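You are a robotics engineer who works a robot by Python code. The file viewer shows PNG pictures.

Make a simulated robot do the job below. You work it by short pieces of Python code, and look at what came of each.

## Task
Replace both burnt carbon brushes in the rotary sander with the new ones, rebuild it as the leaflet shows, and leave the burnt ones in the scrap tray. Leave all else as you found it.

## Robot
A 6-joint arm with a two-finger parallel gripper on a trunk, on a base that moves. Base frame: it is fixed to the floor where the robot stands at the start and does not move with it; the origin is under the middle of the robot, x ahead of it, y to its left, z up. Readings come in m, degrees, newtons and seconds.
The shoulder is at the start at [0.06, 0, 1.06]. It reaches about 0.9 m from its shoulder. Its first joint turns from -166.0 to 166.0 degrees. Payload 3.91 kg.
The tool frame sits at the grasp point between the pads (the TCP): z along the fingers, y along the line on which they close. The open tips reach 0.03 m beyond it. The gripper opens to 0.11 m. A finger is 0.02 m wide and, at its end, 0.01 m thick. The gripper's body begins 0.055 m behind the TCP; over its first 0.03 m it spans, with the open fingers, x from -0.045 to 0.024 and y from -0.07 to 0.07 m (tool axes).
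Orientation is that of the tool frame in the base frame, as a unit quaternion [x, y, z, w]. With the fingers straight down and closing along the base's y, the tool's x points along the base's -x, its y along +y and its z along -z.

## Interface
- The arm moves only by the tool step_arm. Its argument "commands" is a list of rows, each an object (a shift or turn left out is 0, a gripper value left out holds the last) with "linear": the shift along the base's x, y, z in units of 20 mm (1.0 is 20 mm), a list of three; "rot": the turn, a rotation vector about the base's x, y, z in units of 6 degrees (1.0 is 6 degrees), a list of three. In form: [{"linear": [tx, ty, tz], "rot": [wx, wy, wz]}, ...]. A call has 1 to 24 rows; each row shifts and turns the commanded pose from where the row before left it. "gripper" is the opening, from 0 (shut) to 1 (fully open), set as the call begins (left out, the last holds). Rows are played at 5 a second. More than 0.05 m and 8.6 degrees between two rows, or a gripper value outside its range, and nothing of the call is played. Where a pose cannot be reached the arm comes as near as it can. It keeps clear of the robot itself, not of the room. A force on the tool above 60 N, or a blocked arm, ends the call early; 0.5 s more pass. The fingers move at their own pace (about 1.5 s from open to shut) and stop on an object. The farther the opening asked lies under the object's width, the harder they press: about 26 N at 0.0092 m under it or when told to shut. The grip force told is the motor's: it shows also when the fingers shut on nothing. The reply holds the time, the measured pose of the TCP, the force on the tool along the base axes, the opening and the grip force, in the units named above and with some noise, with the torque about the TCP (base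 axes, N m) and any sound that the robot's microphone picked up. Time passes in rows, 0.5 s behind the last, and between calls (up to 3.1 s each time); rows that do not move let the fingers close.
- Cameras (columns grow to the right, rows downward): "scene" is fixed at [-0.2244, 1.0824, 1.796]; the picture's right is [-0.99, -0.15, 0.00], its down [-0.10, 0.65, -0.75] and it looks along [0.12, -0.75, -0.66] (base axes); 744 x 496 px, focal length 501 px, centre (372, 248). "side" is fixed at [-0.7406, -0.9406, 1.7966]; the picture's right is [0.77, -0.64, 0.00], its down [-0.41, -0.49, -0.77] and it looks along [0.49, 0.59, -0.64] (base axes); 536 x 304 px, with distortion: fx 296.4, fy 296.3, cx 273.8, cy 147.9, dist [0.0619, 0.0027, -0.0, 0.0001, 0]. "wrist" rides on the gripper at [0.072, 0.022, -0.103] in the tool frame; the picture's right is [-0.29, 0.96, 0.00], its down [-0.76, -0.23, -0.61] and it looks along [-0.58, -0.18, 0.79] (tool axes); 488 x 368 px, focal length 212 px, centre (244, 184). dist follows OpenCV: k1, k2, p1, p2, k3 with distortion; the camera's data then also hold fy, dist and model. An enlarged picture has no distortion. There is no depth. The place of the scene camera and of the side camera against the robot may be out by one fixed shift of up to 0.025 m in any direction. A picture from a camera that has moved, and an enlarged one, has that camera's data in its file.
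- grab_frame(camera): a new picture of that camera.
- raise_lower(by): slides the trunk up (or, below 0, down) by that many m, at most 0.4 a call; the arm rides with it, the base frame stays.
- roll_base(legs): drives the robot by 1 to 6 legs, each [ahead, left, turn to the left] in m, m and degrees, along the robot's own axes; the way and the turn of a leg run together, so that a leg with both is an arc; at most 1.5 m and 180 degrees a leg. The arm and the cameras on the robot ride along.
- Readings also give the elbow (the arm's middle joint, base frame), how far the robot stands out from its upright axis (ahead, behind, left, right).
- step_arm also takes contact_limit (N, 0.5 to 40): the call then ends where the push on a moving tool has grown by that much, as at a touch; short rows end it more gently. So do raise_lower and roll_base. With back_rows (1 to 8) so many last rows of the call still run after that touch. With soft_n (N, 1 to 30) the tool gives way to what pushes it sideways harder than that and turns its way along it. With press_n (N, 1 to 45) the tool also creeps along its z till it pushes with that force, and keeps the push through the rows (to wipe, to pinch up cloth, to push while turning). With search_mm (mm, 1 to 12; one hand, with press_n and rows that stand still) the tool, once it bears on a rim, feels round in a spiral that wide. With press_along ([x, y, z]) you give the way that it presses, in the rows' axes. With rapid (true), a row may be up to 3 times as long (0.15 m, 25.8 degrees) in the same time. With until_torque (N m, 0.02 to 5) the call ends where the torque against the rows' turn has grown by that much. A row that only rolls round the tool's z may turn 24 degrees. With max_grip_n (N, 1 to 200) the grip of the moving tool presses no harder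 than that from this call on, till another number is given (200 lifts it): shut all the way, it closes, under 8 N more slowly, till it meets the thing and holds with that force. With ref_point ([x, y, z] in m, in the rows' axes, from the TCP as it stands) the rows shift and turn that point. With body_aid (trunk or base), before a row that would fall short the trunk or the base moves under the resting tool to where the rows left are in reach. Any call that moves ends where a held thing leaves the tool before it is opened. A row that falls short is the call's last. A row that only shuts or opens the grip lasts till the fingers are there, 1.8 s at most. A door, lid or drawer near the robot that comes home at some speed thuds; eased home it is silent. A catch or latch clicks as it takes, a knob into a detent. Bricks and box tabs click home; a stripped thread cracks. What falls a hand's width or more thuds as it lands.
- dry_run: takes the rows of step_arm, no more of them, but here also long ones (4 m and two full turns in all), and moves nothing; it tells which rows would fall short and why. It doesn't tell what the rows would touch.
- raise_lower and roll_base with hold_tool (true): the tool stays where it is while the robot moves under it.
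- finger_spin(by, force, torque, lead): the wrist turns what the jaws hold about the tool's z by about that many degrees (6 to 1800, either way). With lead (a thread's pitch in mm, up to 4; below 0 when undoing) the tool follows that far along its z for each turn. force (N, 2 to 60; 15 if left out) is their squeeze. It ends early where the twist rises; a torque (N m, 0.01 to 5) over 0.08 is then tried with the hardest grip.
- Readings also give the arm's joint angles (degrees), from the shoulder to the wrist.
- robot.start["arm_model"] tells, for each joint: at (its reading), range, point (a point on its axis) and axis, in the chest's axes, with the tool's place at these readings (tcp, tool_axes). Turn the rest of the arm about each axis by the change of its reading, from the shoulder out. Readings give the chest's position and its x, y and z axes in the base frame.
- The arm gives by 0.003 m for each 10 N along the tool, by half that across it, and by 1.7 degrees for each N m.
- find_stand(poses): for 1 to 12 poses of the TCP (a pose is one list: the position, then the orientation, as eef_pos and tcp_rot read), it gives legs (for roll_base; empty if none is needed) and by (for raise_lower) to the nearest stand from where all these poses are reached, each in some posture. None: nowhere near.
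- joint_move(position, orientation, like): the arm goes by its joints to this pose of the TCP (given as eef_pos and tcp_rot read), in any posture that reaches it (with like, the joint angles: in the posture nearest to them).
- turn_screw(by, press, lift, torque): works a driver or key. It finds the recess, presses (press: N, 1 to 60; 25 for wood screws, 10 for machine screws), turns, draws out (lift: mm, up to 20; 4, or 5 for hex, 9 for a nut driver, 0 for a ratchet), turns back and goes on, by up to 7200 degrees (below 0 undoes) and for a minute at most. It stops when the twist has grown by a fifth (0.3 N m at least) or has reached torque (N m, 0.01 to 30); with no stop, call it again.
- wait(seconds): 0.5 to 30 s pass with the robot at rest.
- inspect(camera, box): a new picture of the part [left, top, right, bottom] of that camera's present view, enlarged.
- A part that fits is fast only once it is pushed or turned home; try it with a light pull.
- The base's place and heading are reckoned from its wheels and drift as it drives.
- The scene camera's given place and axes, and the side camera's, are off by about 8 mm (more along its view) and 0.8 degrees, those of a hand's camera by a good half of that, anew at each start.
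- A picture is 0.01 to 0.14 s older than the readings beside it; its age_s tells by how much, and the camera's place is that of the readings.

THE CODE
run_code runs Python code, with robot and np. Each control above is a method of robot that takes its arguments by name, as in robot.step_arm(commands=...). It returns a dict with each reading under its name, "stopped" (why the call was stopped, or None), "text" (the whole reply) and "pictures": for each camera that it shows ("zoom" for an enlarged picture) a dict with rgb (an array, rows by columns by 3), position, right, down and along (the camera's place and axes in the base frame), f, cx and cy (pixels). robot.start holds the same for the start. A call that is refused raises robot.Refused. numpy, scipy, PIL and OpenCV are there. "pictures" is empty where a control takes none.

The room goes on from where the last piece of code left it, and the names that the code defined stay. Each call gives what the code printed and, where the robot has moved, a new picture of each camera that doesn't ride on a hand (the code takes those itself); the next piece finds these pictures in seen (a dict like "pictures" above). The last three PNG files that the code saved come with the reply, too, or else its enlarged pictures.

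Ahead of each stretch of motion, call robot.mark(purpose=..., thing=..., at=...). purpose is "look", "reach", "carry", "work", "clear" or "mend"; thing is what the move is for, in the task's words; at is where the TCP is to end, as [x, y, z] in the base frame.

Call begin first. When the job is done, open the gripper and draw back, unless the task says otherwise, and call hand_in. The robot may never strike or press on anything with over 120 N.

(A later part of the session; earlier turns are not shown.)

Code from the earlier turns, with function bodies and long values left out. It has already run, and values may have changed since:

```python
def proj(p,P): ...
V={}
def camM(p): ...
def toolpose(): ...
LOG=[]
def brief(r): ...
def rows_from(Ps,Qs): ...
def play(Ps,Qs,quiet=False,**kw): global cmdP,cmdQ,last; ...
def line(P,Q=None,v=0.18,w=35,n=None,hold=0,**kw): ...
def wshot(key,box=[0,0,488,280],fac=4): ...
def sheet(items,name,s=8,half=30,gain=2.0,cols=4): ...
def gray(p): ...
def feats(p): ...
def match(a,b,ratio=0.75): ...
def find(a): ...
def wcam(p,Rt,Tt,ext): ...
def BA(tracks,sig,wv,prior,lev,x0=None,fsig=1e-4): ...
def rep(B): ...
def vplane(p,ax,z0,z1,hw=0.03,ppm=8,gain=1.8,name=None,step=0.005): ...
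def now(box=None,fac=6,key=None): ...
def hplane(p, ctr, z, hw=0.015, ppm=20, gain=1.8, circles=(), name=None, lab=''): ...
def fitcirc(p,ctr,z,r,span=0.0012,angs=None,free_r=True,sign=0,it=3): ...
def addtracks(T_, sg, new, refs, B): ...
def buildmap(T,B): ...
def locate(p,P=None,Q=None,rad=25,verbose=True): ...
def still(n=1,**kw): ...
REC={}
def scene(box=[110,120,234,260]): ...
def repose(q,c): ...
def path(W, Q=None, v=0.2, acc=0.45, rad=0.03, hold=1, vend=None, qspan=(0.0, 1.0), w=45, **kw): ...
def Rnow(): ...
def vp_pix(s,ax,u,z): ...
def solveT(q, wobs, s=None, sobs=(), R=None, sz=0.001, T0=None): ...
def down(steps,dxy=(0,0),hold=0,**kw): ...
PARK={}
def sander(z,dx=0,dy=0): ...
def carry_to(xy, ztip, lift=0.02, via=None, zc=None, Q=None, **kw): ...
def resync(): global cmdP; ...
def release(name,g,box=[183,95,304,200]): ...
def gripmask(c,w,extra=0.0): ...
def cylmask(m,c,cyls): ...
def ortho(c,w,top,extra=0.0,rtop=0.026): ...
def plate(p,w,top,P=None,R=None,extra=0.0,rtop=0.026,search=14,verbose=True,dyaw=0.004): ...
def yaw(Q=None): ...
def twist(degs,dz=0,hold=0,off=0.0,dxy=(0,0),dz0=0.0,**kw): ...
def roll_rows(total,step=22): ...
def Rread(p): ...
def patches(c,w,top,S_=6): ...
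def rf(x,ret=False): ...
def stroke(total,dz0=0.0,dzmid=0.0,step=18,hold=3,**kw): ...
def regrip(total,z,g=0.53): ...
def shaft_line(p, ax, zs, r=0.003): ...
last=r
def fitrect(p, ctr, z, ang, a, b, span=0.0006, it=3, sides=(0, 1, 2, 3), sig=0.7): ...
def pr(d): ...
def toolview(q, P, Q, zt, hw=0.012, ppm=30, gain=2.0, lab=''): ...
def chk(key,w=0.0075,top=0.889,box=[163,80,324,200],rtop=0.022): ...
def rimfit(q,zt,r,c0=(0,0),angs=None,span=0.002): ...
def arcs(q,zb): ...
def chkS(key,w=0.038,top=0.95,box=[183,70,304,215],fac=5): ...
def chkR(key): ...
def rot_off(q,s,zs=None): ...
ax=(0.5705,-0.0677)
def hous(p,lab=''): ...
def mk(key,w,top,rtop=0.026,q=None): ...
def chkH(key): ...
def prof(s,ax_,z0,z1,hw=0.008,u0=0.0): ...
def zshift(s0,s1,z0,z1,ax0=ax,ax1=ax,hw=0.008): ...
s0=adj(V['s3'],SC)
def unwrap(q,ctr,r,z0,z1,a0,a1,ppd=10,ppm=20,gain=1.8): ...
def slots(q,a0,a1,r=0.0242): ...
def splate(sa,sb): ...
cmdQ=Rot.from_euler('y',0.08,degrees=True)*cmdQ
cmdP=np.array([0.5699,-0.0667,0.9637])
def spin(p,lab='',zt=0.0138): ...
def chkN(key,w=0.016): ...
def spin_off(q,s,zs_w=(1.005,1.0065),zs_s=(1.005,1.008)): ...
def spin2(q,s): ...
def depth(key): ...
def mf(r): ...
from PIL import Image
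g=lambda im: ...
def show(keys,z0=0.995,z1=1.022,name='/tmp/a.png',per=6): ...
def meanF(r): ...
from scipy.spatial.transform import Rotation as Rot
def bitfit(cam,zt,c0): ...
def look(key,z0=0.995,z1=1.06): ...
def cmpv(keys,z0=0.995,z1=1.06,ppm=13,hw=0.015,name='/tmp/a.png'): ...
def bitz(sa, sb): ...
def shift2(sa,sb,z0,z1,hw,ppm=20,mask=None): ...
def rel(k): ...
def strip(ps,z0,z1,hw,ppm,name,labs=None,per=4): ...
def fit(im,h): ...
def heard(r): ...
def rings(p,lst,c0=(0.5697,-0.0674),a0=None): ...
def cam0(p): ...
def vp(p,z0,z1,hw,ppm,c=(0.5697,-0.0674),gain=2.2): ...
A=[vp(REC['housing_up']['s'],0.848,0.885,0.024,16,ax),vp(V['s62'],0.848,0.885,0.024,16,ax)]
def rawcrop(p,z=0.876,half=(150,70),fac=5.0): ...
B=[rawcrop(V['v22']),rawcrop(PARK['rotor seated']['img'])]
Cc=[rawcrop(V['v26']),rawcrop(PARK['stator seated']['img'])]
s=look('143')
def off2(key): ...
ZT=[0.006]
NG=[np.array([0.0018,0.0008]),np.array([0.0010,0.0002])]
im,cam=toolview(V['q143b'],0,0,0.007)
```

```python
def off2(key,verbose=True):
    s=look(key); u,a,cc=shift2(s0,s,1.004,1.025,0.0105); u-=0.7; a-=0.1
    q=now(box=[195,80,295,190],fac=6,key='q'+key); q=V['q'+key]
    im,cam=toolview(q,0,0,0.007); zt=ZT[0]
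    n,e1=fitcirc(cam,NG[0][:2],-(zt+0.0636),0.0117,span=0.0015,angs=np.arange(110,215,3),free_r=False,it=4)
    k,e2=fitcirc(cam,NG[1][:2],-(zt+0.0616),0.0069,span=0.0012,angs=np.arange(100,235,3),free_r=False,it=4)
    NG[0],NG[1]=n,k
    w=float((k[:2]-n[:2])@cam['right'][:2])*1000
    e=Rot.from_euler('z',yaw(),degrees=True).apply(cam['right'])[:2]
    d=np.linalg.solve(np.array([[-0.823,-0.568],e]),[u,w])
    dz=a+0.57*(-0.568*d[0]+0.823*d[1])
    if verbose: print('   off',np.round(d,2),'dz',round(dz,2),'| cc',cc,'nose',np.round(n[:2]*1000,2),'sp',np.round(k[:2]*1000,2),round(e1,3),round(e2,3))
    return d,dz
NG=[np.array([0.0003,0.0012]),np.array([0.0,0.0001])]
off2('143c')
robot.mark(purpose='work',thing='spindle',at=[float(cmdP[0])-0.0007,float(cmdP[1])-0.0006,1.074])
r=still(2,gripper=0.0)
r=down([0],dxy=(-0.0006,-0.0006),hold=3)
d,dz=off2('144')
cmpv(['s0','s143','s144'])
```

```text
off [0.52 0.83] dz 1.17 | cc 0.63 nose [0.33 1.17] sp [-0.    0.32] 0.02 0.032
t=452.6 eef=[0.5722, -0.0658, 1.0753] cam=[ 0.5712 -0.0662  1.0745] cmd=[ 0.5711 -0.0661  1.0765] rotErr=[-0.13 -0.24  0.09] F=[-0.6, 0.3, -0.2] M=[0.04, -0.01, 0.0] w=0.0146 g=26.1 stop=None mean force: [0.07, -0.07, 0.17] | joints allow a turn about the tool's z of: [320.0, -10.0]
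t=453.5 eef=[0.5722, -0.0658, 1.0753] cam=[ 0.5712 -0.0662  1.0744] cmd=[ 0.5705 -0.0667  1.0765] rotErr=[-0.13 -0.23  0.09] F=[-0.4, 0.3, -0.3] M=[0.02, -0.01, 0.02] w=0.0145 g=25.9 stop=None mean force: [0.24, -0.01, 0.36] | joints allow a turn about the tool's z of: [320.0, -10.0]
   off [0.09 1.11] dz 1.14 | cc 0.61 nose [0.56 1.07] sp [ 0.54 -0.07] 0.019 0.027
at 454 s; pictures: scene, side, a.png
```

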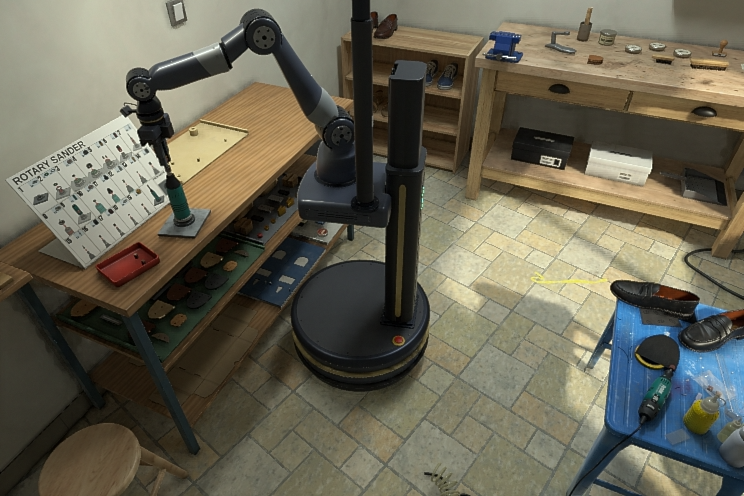

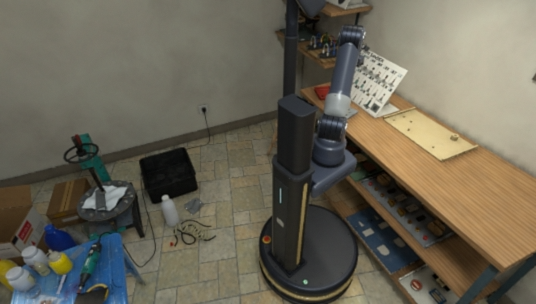

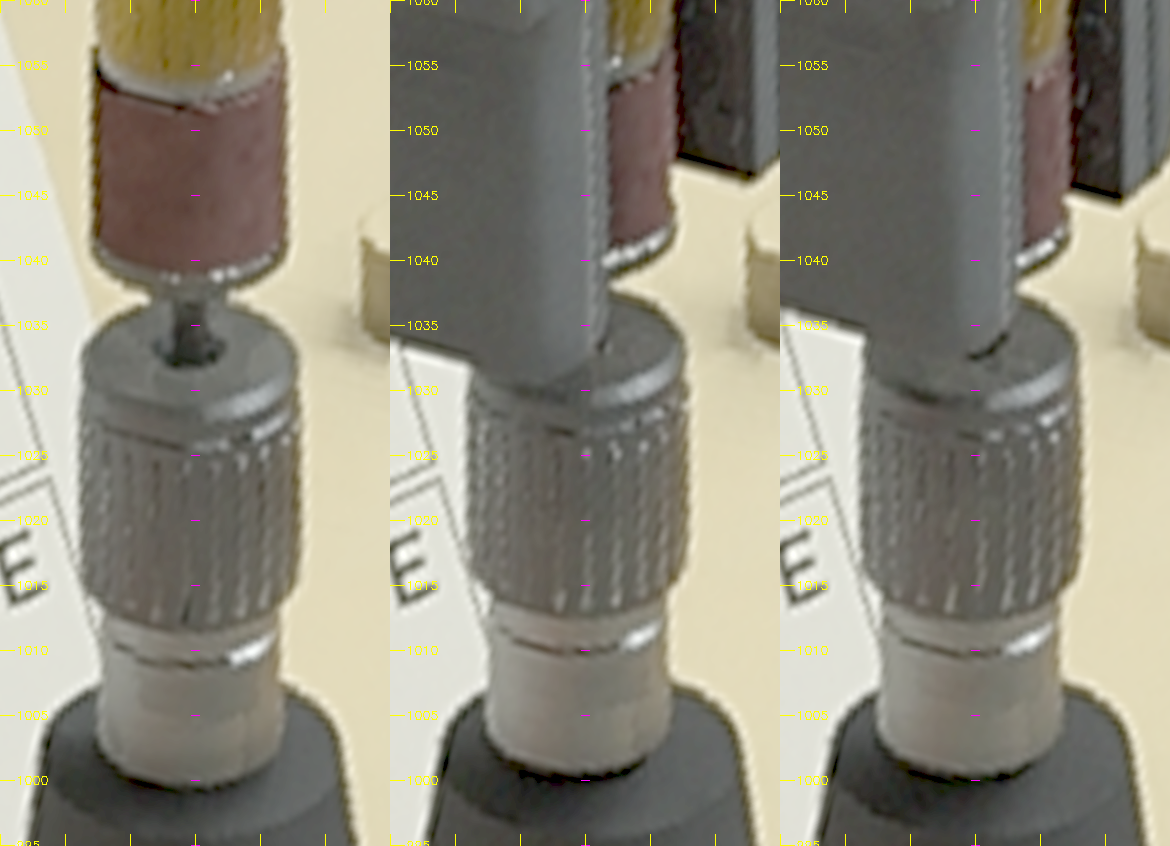

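```python
r=down([0],dxy=(0.0002,-0.0006),hold=3)
d,dz=off2('145')
```

```text
t=454.4 eef=[0.5708, -0.0687, 1.0742] cam=[ 0.5706 -0.0679  1.0746] cmd=[ 0.5707 -0.0673  1.0765] rotErr=[ 0.   -0.28  0.07] F=[-0.4, 0.7, -0.1] M=[0.0, -0.04, -0.03] w=0.0145 g=26.4 stop=None mean force: [0.26, -0.02, 0.0] | joints allow a turn about the tool's z of: [320.0, -10.0]
   off [-0.8  -0.07] dz 1.27 | cc 0.59 nose [-0.39 -0.05] sp [ 0.53 -0.08] 0.023 0.024
at 454 s; pictures: scene, side, 4530_zoom.png, 4531_zoom.png, 4532_zoom.png
```

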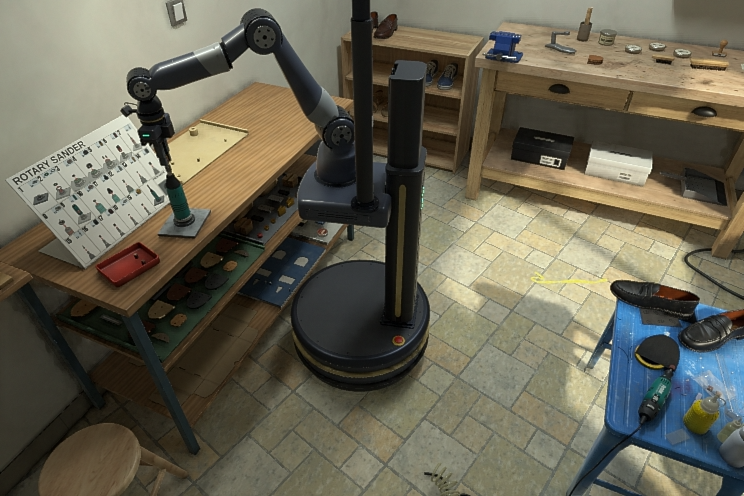

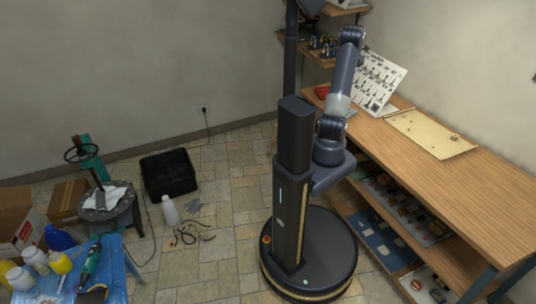

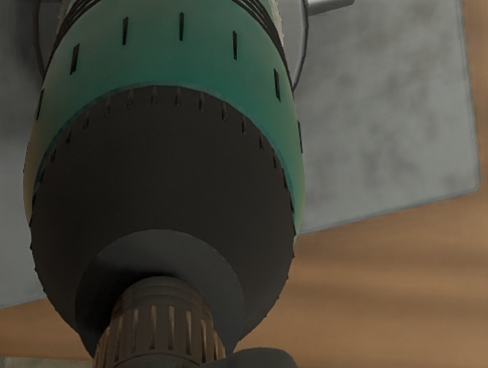

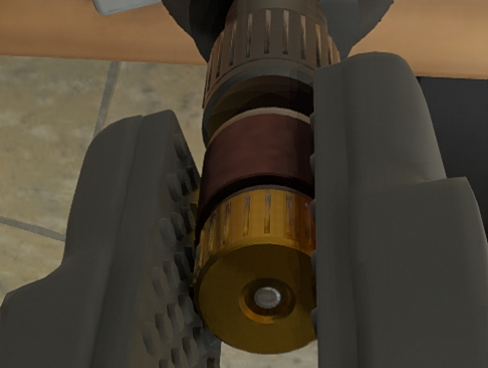

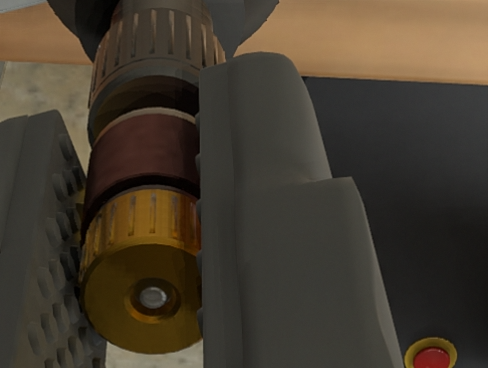

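```python
def trunk(by,key,w=0.6):
    global cmdP,last
    r=robot.raise_lower(by=by); cmdP=cmdP+[0,0,by]; h=heard(r)
    r2=robot.wait(seconds=w); h+=heard(r2); last=r2
    d,dz=off2(key,verbose=False); F=np.array(r2['ft_force'])
    try: F=meanF(r2)
    except Exception: pass
    print('t',r2['time'] if 'time' in r2 else '', 'by',by*1000,'F',F,'off',np.round(d,2),'dz',round(dz,2),h,r['stopped'] or '')
    return F,d,dz,h
for i in range(3):
    F,d,dz,h=trunk(-0.0003,'146_%d'%i)
    if h: break
print(last['text'])
```

```text
t 455.5 by -0.3 F [-0.05  0.04  0.41] off [-0.77 -0.03] dz 1.29 [] 
t 456.6 by -0.3 F [ 0.24 -0.04 -0.16] off [-0.81 -0.06] dz 1.29 [] 
t 457.7 by -0.3 F [-0.23  0.1   1.44] off [-0.87 -0.14] dz 0.97 [] 
time: 457.7
eef_pos: [0.5706, -0.0688, 1.074]
tcp_rot: [0.999, 0.045, 0.003, 0.002]
ft_force: [0.0, 0.7, 1.5]
mean force: [-0.23, 0.1, 1.44]
ft_torque: [-0.01, 0.03, -0.05]
width: 0.0145
grasp_force: 26.2
joint angles: [-31.1, 35.8, 0.0, 65.0, -0.3, 78.9, -154.9]
elbow: [0.2865, -0.2312, 1.374]
trunk travel left (down, up): [-0.499, 0.091]
robot x, y, heading: [0.0632, -0.3259, -1.0]
stands out: [0.602, 0.296, 0.324, 0.296]
chest position: [0.065, -0.3232, 1.0608]
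chest axes: [[0.9999, -0.017, -0.0006], [0.017, 0.9999, -0.001], [0.0007, 0.001, 1.0]]
at 458 s; pictures: scene, side, 4558_zoom.png, 4559_zoom.png, 4560_zoom.png
```

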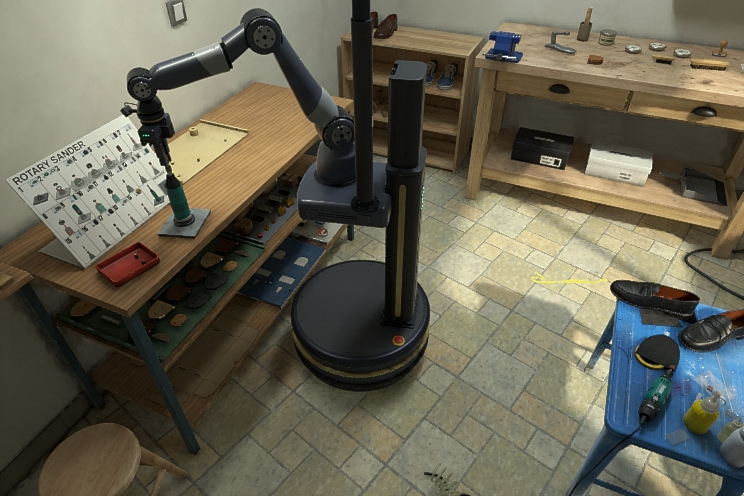

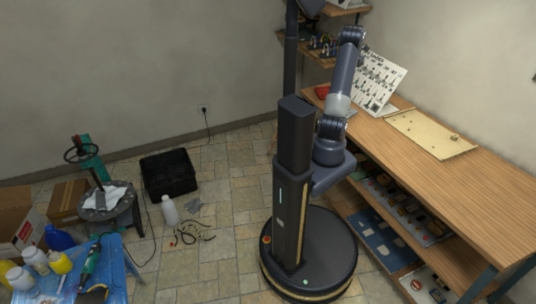

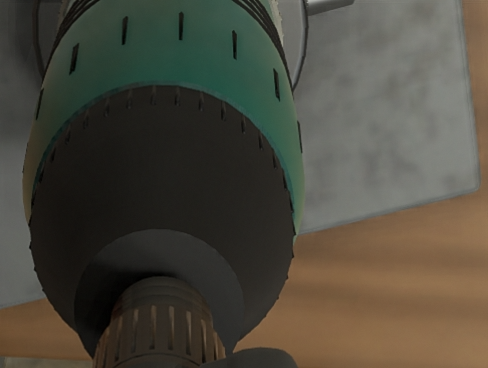

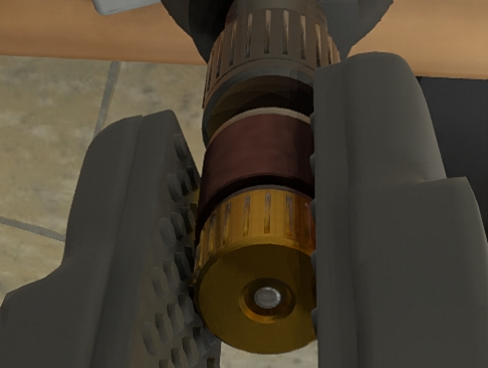

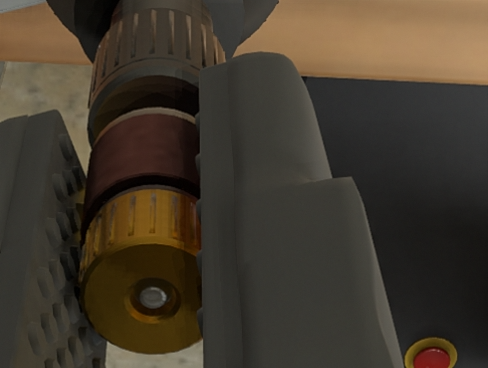

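```python
for i in range(8):
    F,d,dz,h=trunk(-0.00025,'147_%d'%i)
    if h or dz<-0.1: break
```

```text
t 458.8 by -0.25 F [0.05 0.05 1.89] off [-1.   -0.14] dz 1.06 [] 
t 459.9 by -0.25 F [-0.02  0.12  1.46] off [-1.   -0.14] dz 1.06 [] 
t 461.0 by -0.25 F [ 0.04 -0.46  2.07] off [-0.93 -0.16] dz 0.98 [] 
t 462.1 by -0.25 F [-0.1   0.21  1.74] off [-1.   -0.14] dz 1.06 [] 
t 463.3 by -0.25 F [0.02 0.44 1.82] off [-1.01 -0.38] dz -0.45 []
at 463 s; pictures: scene, side, 4604_zoom.png, 4605_zoom.png, 4606_zoom.png
```

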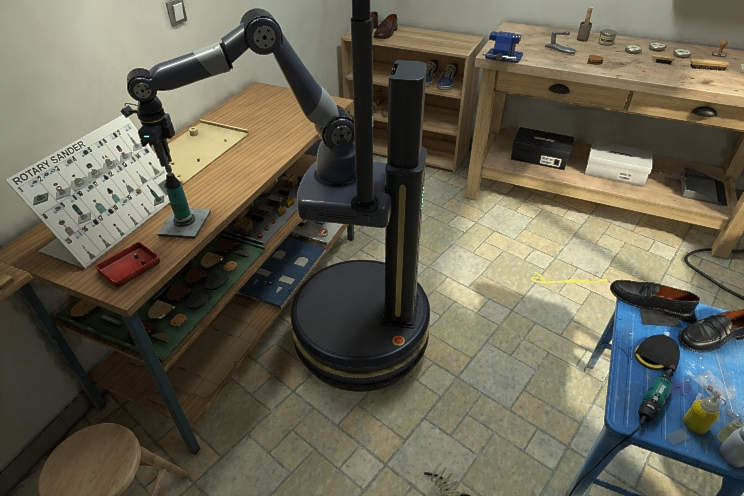

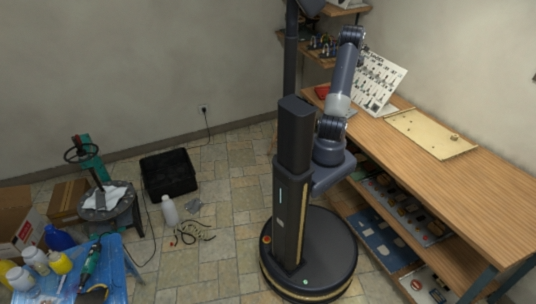

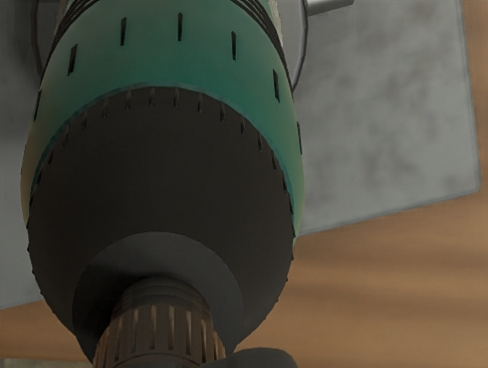

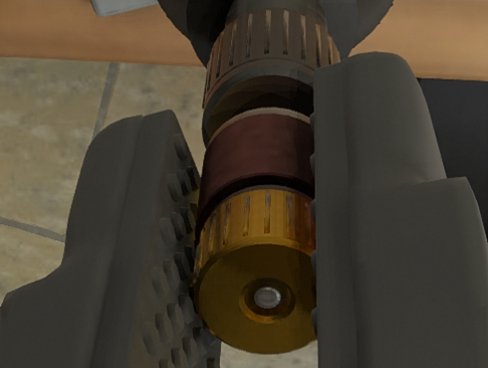

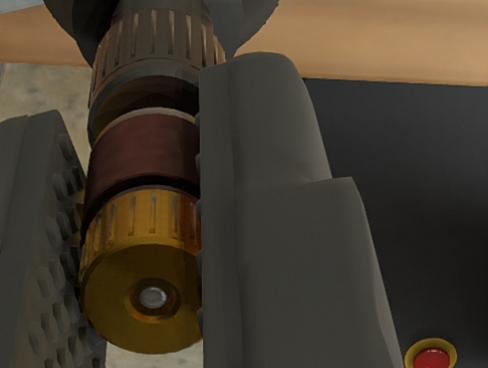

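```python
def slide(pts,n=3,hold=2):
    Ps=[];P=cmdP.copy()
    for dxy in pts:
        for k in range(n): P=P+np.r_[np.array(dxy)/1000/n,0]; Ps.append(P)
    Ps+=[P]*hold
    return play(Ps,[cmdQ]*len(Ps))
r=slide([(3.0,0.3)],n=5,hold=3); print(heard(r)); d,dz=off2('148a')
if not heard(r):
    r=slide([(-3.8,0)],n=6,hold=3); print(heard(r)); d,dz=off2('148b')
```

```text
t=465.0 eef=[0.5734, -0.0672, 1.0732] cam=[ 0.5735 -0.0684  1.0732] cmd=[ 0.5737 -0.067   1.0744] rotErr=[-0.04 -0.12 -0.  ] F=[-1.1, -0.2, 1.1] M=[-0.03, 0.1, 0.01] w=0.0145 g=26.2 stop=None mean force: [-1.61, -0.09, -0.05] | joints allow a turn about the tool's z of: [320.0, -10.0]
[]
   off [ 2.57 -0.82] dz -0.81 | cc 0.64 nose [-0.4   0.16] sp [0.87 0.07] 0.15 0.036
t=466.9 eef=[0.5707, -0.0677, 1.0737] cam=[ 0.57   -0.067   1.0718] cmd=[ 0.5699 -0.067   1.0744] rotErr=[-0.09 -0.25  0.1 ] F=[0.3, -0.3, -0.5] M=[0.0, -0.02, 0.0] w=0.0145 g=26.2 stop=None mean force: [0.35, -0.15, 0.2] | joints allow a turn about the tool's z of: [320.0, -10.0]
[]
   off [-0.53 -0.02] dz -0.34 | cc 0.65 nose [0.52 0.03] sp [0.76 0.1 ] 0.02 0.025
at 467 s; pictures: scene, side, 4623_zoom.png, 4624_zoom.png, 4625_zoom.png
```

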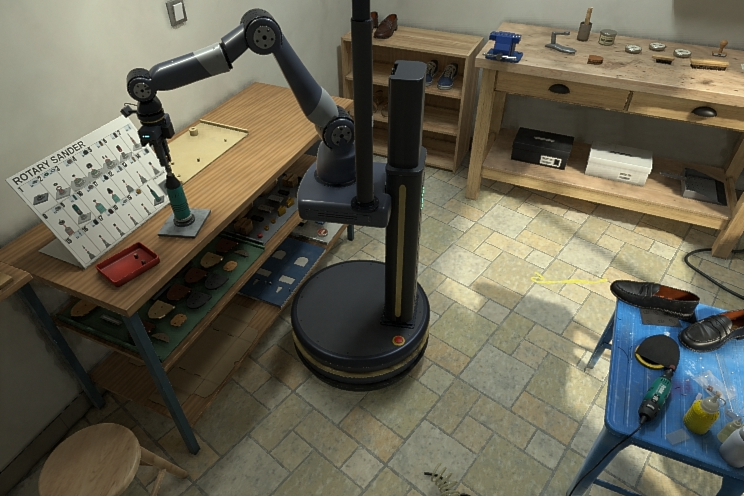

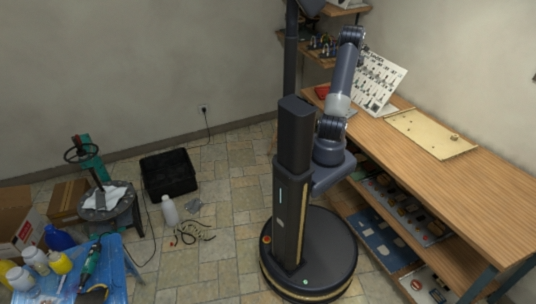

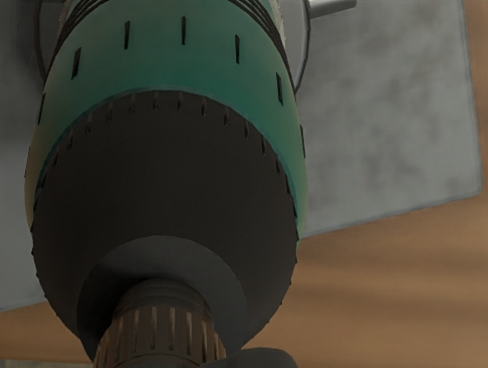

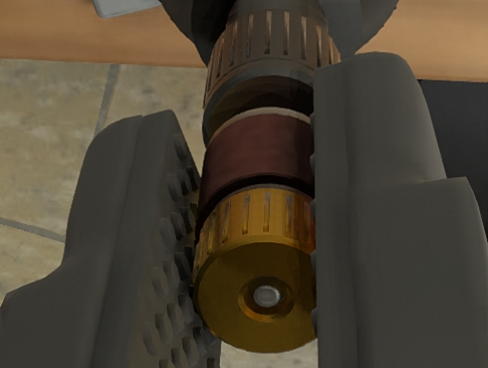

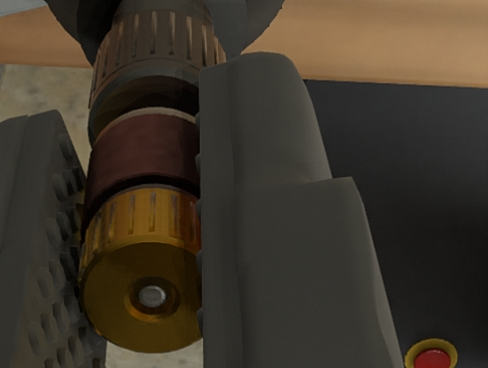

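```python
for i in range(5):
    r=down([-0.3],hold=4,quiet=True)
    print(i,round(cmdP[2]*1000,2),meanF(r),heard(r)); d,dz=off2('149_%d'%i)
    if heard(r) or dz>-0.15: break
```

```text
0 1074.65 [ 0.44 -0.05  0.17] []
   off [-1.07  0.32] dz -0.35 | cc 0.65 nose [0.   0.43] sp [0.72 0.11] 0.017 0.022
1 1074.95 [ 0.14  0.23 -0.16] []
   off [-1.08  0.33] dz -0.35 | cc 0.65 nose [-0.    0.43] sp [0.71 0.11] 0.02 0.026
2 1075.25 [-0.04  0.16 -0.13] []
   off [-1.08  0.34] dz -0.34 | cc 0.65 nose [-0.01  0.44] sp [0.71 0.11] 0.013 0.025
3 1075.55 [-0.14  0.25  0.13] []
   off [-1.09  0.34] dz -0.34 | cc 0.65 nose [-0.02  0.44] sp [0.71 0.1 ] 0.023 0.025
4 1075.85 [-0.2   0.22  0.5 ] []
   off [-1.17  0.38] dz 1.06 | cc 0.69 nose [-0.57  0.56] sp [0.7  0.04] 0.023 0.028
at 472 s; pictures: scene, side, 4664_zoom.png, 4665_zoom.png, 4666_zoom.png
```

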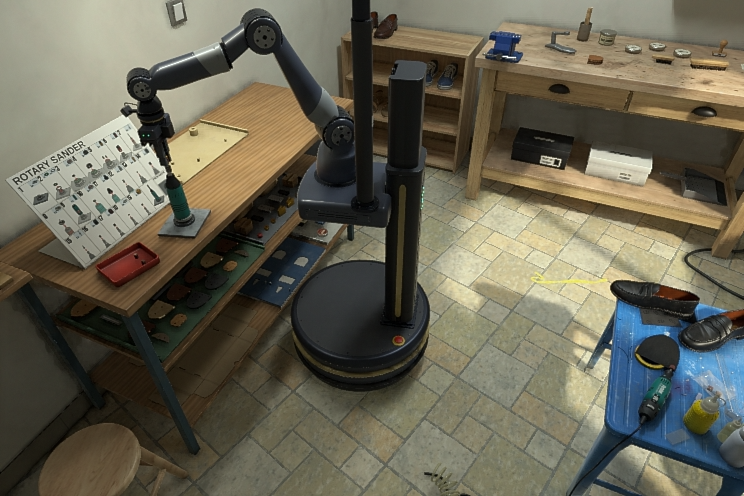

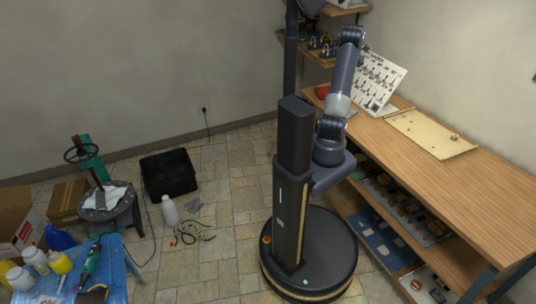

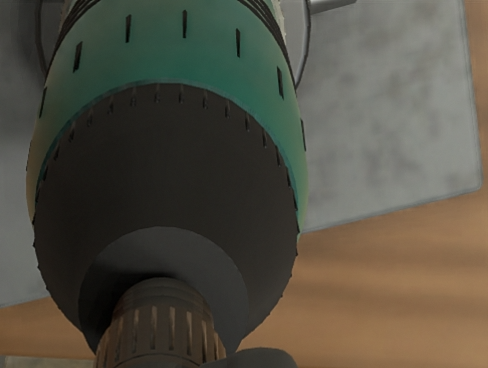

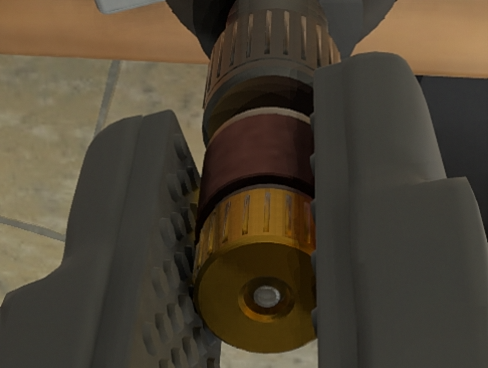

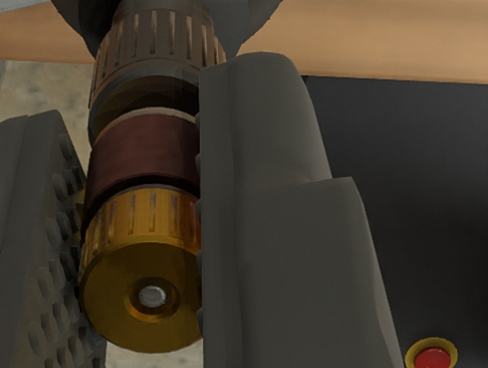

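```python
robot.mark(purpose='work',thing='spindle',at=[float(cmdP[0])+0.0007,float(cmdP[1]),1.074])
z_lip=cmdP[2]
def peck(up=7,over=6.5,dxy=(0,0),hold=2):
    P=cmdP.copy(); P[:2]+=dxy
    a=P.copy(); a[2]=z_lip+up/1000; m=(a+cmdP)/2; b=P.copy(); b[2]=z_lip-over/1000
    return play([m,a,a,b]+[b]*hold,[cmdQ]*(4+hold))
r=peck(dxy=(0.0007,-0.0002)); print(heard(r)); d,dz=off2('150')
```

```text
t=473.7 eef=[0.5711, -0.0674, 1.0721] cam=[ 0.5719 -0.0681  1.0722] cmd=[ 0.5706 -0.0672  1.0694] rotErr=[ 0.04 -0.41 -0.08] F=[0.7, -0.1, 11.3] M=[-0.02, -0.02, 0.02] w=0.0145 g=26.0 stop=None mean force: [0.12, 0.33, 10.29] | joints allow a turn about the tool's z of: [320.0, -10.0]
[]
   off [ 3.48 -3.37] dz -3.31 | cc 0.63 nose [-1.35 -2.06] sp [0.62 0.06] 0.152 0.031
at 474 s; pictures: scene, side, 4674_zoom.png, 4675_zoom.png, 4676_zoom.png
```

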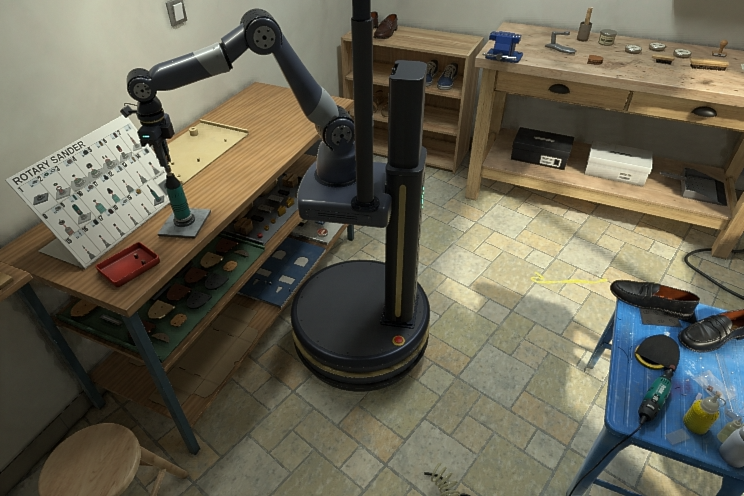

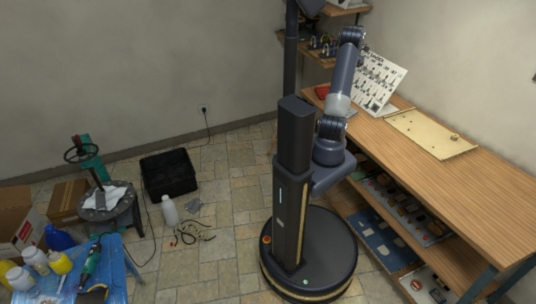

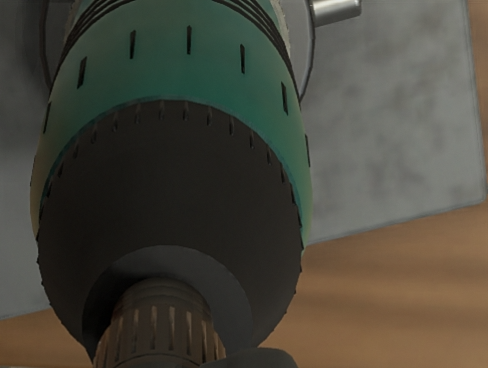

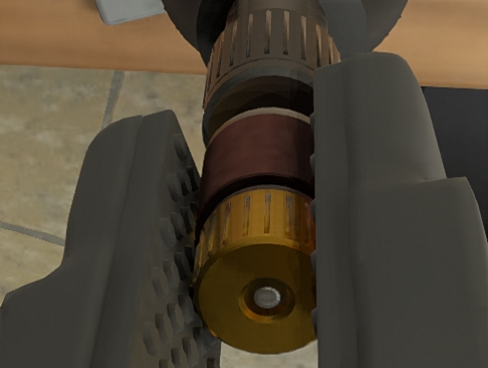

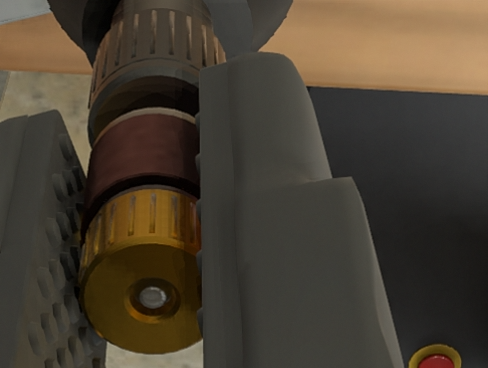

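```python
import inspect as _i
import os
for i,l in enumerate(LOG):
    q=l['q']; yw=np.degrees(2*np.arctan2(q[1],q[0]))
    print(i,l['t'],np.round(np.array(l['eef'])*1000,1),'cz',round(l['cmd'][2]*1000,1),'F',l['F'],'yw',round(yw))
print(list(REC.keys()))
for k,v in REC.items(): print(k, str(v)[:200])
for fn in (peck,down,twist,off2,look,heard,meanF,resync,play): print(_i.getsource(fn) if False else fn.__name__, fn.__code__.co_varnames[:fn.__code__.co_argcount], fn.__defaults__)
```

```text
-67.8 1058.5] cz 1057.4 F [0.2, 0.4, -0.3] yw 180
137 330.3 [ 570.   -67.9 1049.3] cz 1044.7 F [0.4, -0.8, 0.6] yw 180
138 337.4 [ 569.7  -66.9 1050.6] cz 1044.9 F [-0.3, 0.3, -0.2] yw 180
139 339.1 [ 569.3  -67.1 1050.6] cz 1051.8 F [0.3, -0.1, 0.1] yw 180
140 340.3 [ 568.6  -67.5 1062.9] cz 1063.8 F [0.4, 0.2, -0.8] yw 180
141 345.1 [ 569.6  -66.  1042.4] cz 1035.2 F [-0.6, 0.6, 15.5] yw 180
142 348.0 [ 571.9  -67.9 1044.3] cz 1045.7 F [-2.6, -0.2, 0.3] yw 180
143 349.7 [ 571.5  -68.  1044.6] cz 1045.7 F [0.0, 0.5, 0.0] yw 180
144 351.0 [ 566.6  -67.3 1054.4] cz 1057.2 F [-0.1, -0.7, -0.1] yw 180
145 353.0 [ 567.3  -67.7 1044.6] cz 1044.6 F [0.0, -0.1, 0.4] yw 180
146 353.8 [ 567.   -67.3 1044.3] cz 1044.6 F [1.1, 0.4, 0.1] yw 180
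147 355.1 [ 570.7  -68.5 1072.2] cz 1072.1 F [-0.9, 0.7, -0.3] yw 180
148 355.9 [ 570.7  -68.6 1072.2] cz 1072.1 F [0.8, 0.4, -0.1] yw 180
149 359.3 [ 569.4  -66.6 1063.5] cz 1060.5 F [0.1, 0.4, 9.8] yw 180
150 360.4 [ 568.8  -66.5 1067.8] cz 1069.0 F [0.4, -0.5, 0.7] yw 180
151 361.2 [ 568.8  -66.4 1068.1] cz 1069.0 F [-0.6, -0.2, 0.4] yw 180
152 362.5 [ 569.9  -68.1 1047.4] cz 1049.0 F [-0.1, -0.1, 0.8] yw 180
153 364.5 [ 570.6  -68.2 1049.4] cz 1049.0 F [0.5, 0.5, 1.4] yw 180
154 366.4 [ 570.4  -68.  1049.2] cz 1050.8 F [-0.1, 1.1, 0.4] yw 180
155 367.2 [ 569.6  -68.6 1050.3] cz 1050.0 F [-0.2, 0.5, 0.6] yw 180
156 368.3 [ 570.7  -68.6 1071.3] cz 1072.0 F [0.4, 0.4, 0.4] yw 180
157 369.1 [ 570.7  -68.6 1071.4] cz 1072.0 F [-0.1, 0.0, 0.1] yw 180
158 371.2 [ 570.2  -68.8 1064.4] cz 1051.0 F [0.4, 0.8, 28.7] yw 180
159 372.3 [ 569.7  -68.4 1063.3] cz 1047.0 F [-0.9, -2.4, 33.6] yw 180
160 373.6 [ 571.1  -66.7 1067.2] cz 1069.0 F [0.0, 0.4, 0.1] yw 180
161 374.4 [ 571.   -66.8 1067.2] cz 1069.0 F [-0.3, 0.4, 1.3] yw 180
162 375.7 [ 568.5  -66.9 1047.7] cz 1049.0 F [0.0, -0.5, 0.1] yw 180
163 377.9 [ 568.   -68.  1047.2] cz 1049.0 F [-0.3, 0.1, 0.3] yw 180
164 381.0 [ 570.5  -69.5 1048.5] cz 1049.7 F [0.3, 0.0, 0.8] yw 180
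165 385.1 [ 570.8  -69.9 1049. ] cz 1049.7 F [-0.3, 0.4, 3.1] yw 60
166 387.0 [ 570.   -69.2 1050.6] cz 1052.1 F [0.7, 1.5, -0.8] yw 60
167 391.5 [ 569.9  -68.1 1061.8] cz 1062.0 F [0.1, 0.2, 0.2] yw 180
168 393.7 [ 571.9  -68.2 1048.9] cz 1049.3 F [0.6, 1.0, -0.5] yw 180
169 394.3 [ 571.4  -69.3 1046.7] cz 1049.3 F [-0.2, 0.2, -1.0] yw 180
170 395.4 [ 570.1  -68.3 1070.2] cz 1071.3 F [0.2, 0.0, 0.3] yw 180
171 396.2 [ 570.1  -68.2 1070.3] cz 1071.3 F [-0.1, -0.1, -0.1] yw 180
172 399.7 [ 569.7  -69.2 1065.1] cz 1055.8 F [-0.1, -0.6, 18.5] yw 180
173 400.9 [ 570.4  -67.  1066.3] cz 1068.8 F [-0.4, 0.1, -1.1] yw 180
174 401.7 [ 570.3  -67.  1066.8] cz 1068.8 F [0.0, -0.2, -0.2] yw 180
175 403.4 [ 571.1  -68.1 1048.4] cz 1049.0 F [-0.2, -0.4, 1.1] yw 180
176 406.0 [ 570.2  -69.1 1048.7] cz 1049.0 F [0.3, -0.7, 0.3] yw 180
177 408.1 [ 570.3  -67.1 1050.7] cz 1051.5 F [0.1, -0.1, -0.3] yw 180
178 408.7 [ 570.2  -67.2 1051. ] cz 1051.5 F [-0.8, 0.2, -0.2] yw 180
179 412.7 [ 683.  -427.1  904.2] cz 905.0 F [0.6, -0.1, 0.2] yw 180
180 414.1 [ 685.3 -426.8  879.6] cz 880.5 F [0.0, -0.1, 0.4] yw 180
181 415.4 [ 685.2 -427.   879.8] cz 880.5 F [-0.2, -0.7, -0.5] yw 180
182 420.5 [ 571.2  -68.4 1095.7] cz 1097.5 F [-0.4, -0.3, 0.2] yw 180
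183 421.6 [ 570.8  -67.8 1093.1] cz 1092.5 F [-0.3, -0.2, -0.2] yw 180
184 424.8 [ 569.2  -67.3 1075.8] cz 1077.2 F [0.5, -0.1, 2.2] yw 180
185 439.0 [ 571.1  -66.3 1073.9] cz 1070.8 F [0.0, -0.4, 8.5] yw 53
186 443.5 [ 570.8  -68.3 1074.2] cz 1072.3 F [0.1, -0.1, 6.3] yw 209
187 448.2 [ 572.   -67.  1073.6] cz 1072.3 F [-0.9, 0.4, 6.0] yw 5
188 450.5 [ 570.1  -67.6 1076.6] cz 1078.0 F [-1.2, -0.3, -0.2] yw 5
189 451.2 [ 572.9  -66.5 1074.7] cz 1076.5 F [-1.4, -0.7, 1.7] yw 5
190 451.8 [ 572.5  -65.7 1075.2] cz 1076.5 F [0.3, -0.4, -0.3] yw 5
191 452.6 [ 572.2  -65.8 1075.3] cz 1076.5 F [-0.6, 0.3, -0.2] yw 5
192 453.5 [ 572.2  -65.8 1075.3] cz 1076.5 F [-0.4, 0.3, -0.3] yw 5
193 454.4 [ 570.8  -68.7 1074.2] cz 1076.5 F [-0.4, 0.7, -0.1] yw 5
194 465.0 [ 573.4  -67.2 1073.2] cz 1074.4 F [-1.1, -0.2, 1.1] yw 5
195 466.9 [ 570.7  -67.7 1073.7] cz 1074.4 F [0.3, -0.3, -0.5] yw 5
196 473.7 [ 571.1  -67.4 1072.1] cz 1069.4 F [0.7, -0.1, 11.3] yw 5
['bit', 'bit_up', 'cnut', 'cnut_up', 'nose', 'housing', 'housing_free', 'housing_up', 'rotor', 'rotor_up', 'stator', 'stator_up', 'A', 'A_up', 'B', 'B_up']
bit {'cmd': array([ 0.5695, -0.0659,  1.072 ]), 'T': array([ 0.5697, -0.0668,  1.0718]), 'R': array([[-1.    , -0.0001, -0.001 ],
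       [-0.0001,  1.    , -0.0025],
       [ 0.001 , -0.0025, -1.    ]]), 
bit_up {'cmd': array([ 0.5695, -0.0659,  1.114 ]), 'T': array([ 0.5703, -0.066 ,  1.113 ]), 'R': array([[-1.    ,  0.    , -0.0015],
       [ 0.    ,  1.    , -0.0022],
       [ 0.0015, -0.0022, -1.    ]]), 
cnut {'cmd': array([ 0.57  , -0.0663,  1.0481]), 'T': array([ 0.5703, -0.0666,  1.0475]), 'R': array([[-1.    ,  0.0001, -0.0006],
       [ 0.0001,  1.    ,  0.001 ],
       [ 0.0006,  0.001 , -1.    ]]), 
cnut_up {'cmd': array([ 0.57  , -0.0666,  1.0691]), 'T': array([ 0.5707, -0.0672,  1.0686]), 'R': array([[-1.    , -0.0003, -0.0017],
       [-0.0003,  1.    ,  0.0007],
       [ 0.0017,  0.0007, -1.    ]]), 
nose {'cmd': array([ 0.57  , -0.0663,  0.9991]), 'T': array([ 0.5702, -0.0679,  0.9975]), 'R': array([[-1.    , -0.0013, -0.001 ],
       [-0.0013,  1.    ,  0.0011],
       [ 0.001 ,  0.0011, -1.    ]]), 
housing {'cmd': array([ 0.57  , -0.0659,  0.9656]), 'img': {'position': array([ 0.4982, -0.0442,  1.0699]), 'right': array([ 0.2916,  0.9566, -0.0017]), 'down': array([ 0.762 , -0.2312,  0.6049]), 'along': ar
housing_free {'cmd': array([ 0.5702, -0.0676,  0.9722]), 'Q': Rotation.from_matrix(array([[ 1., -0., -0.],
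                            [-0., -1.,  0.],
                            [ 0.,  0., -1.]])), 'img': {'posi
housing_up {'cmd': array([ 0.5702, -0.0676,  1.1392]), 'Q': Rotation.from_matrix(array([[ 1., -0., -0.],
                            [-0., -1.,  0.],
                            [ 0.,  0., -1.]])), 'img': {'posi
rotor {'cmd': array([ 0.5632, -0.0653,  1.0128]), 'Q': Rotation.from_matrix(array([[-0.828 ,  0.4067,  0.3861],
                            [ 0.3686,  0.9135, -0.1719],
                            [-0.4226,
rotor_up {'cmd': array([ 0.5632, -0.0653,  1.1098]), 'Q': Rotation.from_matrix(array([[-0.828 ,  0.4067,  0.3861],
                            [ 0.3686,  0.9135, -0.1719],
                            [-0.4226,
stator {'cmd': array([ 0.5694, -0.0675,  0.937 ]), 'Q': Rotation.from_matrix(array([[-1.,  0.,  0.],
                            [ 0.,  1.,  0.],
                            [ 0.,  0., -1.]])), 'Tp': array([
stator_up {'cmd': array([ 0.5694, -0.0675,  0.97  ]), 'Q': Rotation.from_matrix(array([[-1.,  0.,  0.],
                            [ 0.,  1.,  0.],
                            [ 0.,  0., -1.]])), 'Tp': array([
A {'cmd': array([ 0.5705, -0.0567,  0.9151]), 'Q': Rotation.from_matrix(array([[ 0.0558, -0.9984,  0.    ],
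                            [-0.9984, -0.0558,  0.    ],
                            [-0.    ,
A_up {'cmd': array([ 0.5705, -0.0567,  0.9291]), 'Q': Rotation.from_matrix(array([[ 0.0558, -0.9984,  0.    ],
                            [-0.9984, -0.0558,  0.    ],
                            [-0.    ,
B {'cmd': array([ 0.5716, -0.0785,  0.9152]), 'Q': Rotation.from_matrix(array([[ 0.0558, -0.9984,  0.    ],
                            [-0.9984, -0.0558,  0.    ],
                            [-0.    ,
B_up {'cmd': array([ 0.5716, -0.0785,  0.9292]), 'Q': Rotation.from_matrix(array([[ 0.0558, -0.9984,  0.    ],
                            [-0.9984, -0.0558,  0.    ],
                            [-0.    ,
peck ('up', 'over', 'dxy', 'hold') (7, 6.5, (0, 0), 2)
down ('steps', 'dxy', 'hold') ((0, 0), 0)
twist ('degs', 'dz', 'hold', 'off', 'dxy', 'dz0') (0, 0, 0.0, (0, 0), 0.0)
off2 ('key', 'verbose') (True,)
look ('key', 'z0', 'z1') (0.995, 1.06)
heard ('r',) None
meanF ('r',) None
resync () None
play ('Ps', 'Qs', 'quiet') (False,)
at 474 s; pictures: none, as the robot has not moved
```

```python
for i,l in enumerate(LOG[:137]):
    q=l['q']; yw=np.degrees(2*np.arctan2(q[1],q[0]))
    print(i,l['t'],*np.round(np.array(l['eef'])*1000).astype(int)[:2],round(l['eef'][2]*1000,1),round(l['cmd'][2]*1000,1),l['F'][2],round(yw)) if i<45 or i>100 else None
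from PIL import Image
L=V['leaf']; print(type(L), L.keys() if isinstance(L,dict) else '')
im=L['rgb']; print(im.shape); Image.fromarray(im).save('a.png')
```

```text
0 5.2 529 -170 1189.9 1190.0 0.1 180
1 6.8 570 -60 1125.4 1125.0 0.0 180
2 8.5 572 -71 1071.8 1072.0 -0.7 180
3 9.4 571 -68 1073.3 1072.0 -0.2 180
4 10.5 571 -68 1073.6 1072.0 0.5 180
5 11.4 570 -67 1077.8 1077.0 -1.4 180
6 13.8 570 -65 1083.7 1082.0 -0.1 180
7 15.2 570 -66 1087.4 1086.0 -0.8 180
8 16.8 571 -67 1114.3 1114.0 -0.2 180
9 21.1 683 -430 908.6 909.0 -0.2 180
10 22.0 682 -428 905.4 904.8 0.2 180
11 24.1 682 -426 889.6 888.1 1.1 180
12 24.6 681 -426 888.4 888.1 0.3 180
13 29.5 570 -67 1049.0 1048.1 0.1 180
14 30.7 570 -68 1047.9 1048.1 -0.1 180
15 32.5 571 -67 1053.9 1055.1 -5.2 180
16 33.9 572 -67 1058.6 1057.1 0.3 180
17 34.9 570 -66 1069.7 1069.1 0.1 180
18 39.2 577 -417 867.6 865.0 -0.4 180
19 40.9 576 -416 862.7 855.3 -0.8 180
20 41.5 576 -416 860.9 861.7 -0.5 180
21 46.2 571 -68 1000.5 999.1 0.3 180
22 47.5 569 -66 967.1 965.6 -0.1 180
23 48.9 570 -68 965.5 965.6 -0.4 180
24 50.9 570 -68 965.6 974.6 0.2 180
25 53.5 571 -67 977.4 977.6 -22.0 180
26 56.0 572 -68 966.3 965.6 -22.3 180
27 58.0 571 -68 966.3 958.2 -20.8 180
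28 59.5 571 -68 966.3 958.1 1.1 180
29 62.4 571 -68 966.3 958.1 2.1 186
30 64.9 572 -68 966.4 958.1 2.9 216
31 68.2 572 -67 967.6 960.8 -2.2 -54
32 70.7 572 -67 967.9 962.3 -5.6 6
33 76.2 572 -67 967.8 966.2 -0.5 54
34 77.1 572 -67 967.5 966.2 2.4 54
35 81.8 572 -68 969.2 968.7 -0.6 0
36 83.1 572 -68 969.2 970.7 -6.1 0
37 87.8 572 -70 968.7 968.4 -0.8 54
38 88.8 571 -69 968.3 968.4 -0.6 54
39 93.5 571 -67 971.7 972.2 -1.5 0
40 95.7 571 -68 997.8 997.2 -0.6 0
41 98.4 571 -68 1140.3 1139.2 -0.8 0
42 103.7 417 -601 931.4 932.0 -0.9 -70
43 105.5 415 -600 926.1 922.3 -0.3 -70
44 106.1 416 -601 926.8 925.5 0.0 -70
101 232.7 564 -65 1091.2 1090.0 -2.3 156
102 235.7 566 -64 1037.2 1035.0 -2.1 156
103 238.5 564 -66 1014.4 1010.2 -1.0 156
104 239.6 564 -66 1013.9 1013.7 -0.3 156
105 245.2 418 -601 1001.7 1000.0 -0.5 -70
106 246.7 416 -602 925.0 925.5 -0.4 -70
107 248.0 415 -601 924.9 925.5 1.0 -70
108 253.8 571 -66 1068.0 1068.5 -0.6 -2
109 256.5 570 -69 1024.4 1024.0 -1.5 -2
110 261.8 570 -67 968.4 967.3 -1.2 -2
111 266.9 572 -69 968.3 966.2 -0.7 172
112 270.7 570 -67 965.8 965.2 -2.9 50
113 275.3 571 -69 968.6 965.0 0.4 4
114 276.7 571 -68 968.4 965.0 -0.8 4
115 280.1 570 -67 966.8 964.2 1.7 164
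116 283.7 572 -67 965.8 963.8 0.3 52
117 286.9 570 -69 967.2 963.8 0.2 222
118 288.3 570 -68 966.2 963.8 -0.2 222
119 293.3 570 -68 965.8 963.5 -0.3 133
120 295.0 570 -68 965.8 963.5 -0.2 118
121 296.7 570 -68 965.7 963.5 2.8 117
122 297.9 570 -68 965.7 963.5 -0.1 116
123 298.5 570 -68 965.9 965.3 0.6 116
124 303.5 576 -419 864.3 862.7 -0.3 180
125 304.2 576 -415 861.5 860.5 -0.3 180
126 305.4 575 -416 862.6 860.5 -0.1 180
127 309.5 572 -67 1064.5 1062.0 -1.3 180
128 310.3 570 -68 1058.1 1057.2 -0.5 180
129 313.5 568 -68 1047.5 1041.4 9.0 180
130 315.6 569 -68 1052.8 1050.7 -0.3 180
131 316.9 570 -68 1059.7 1057.2 0.3 180
132 318.4 571 -68 1048.7 1046.9 -0.1 180
133 321.0 570 -66 1047.2 1038.9 15.4 180
134 322.3 569 -69 1047.4 1040.9 10.5 180
135 324.4 569 -67 1050.5 1047.6 -1.5 180
136 327.1 570 -68 1058.5 1057.4 -0.3 180
<class 'dict'> dict_keys(['position', 'right', 'down', 'along', 'rgb', 'f', 'cx', 'cy'])
(1020, 1140, 3)
at 474 s; pictures: a.png
```

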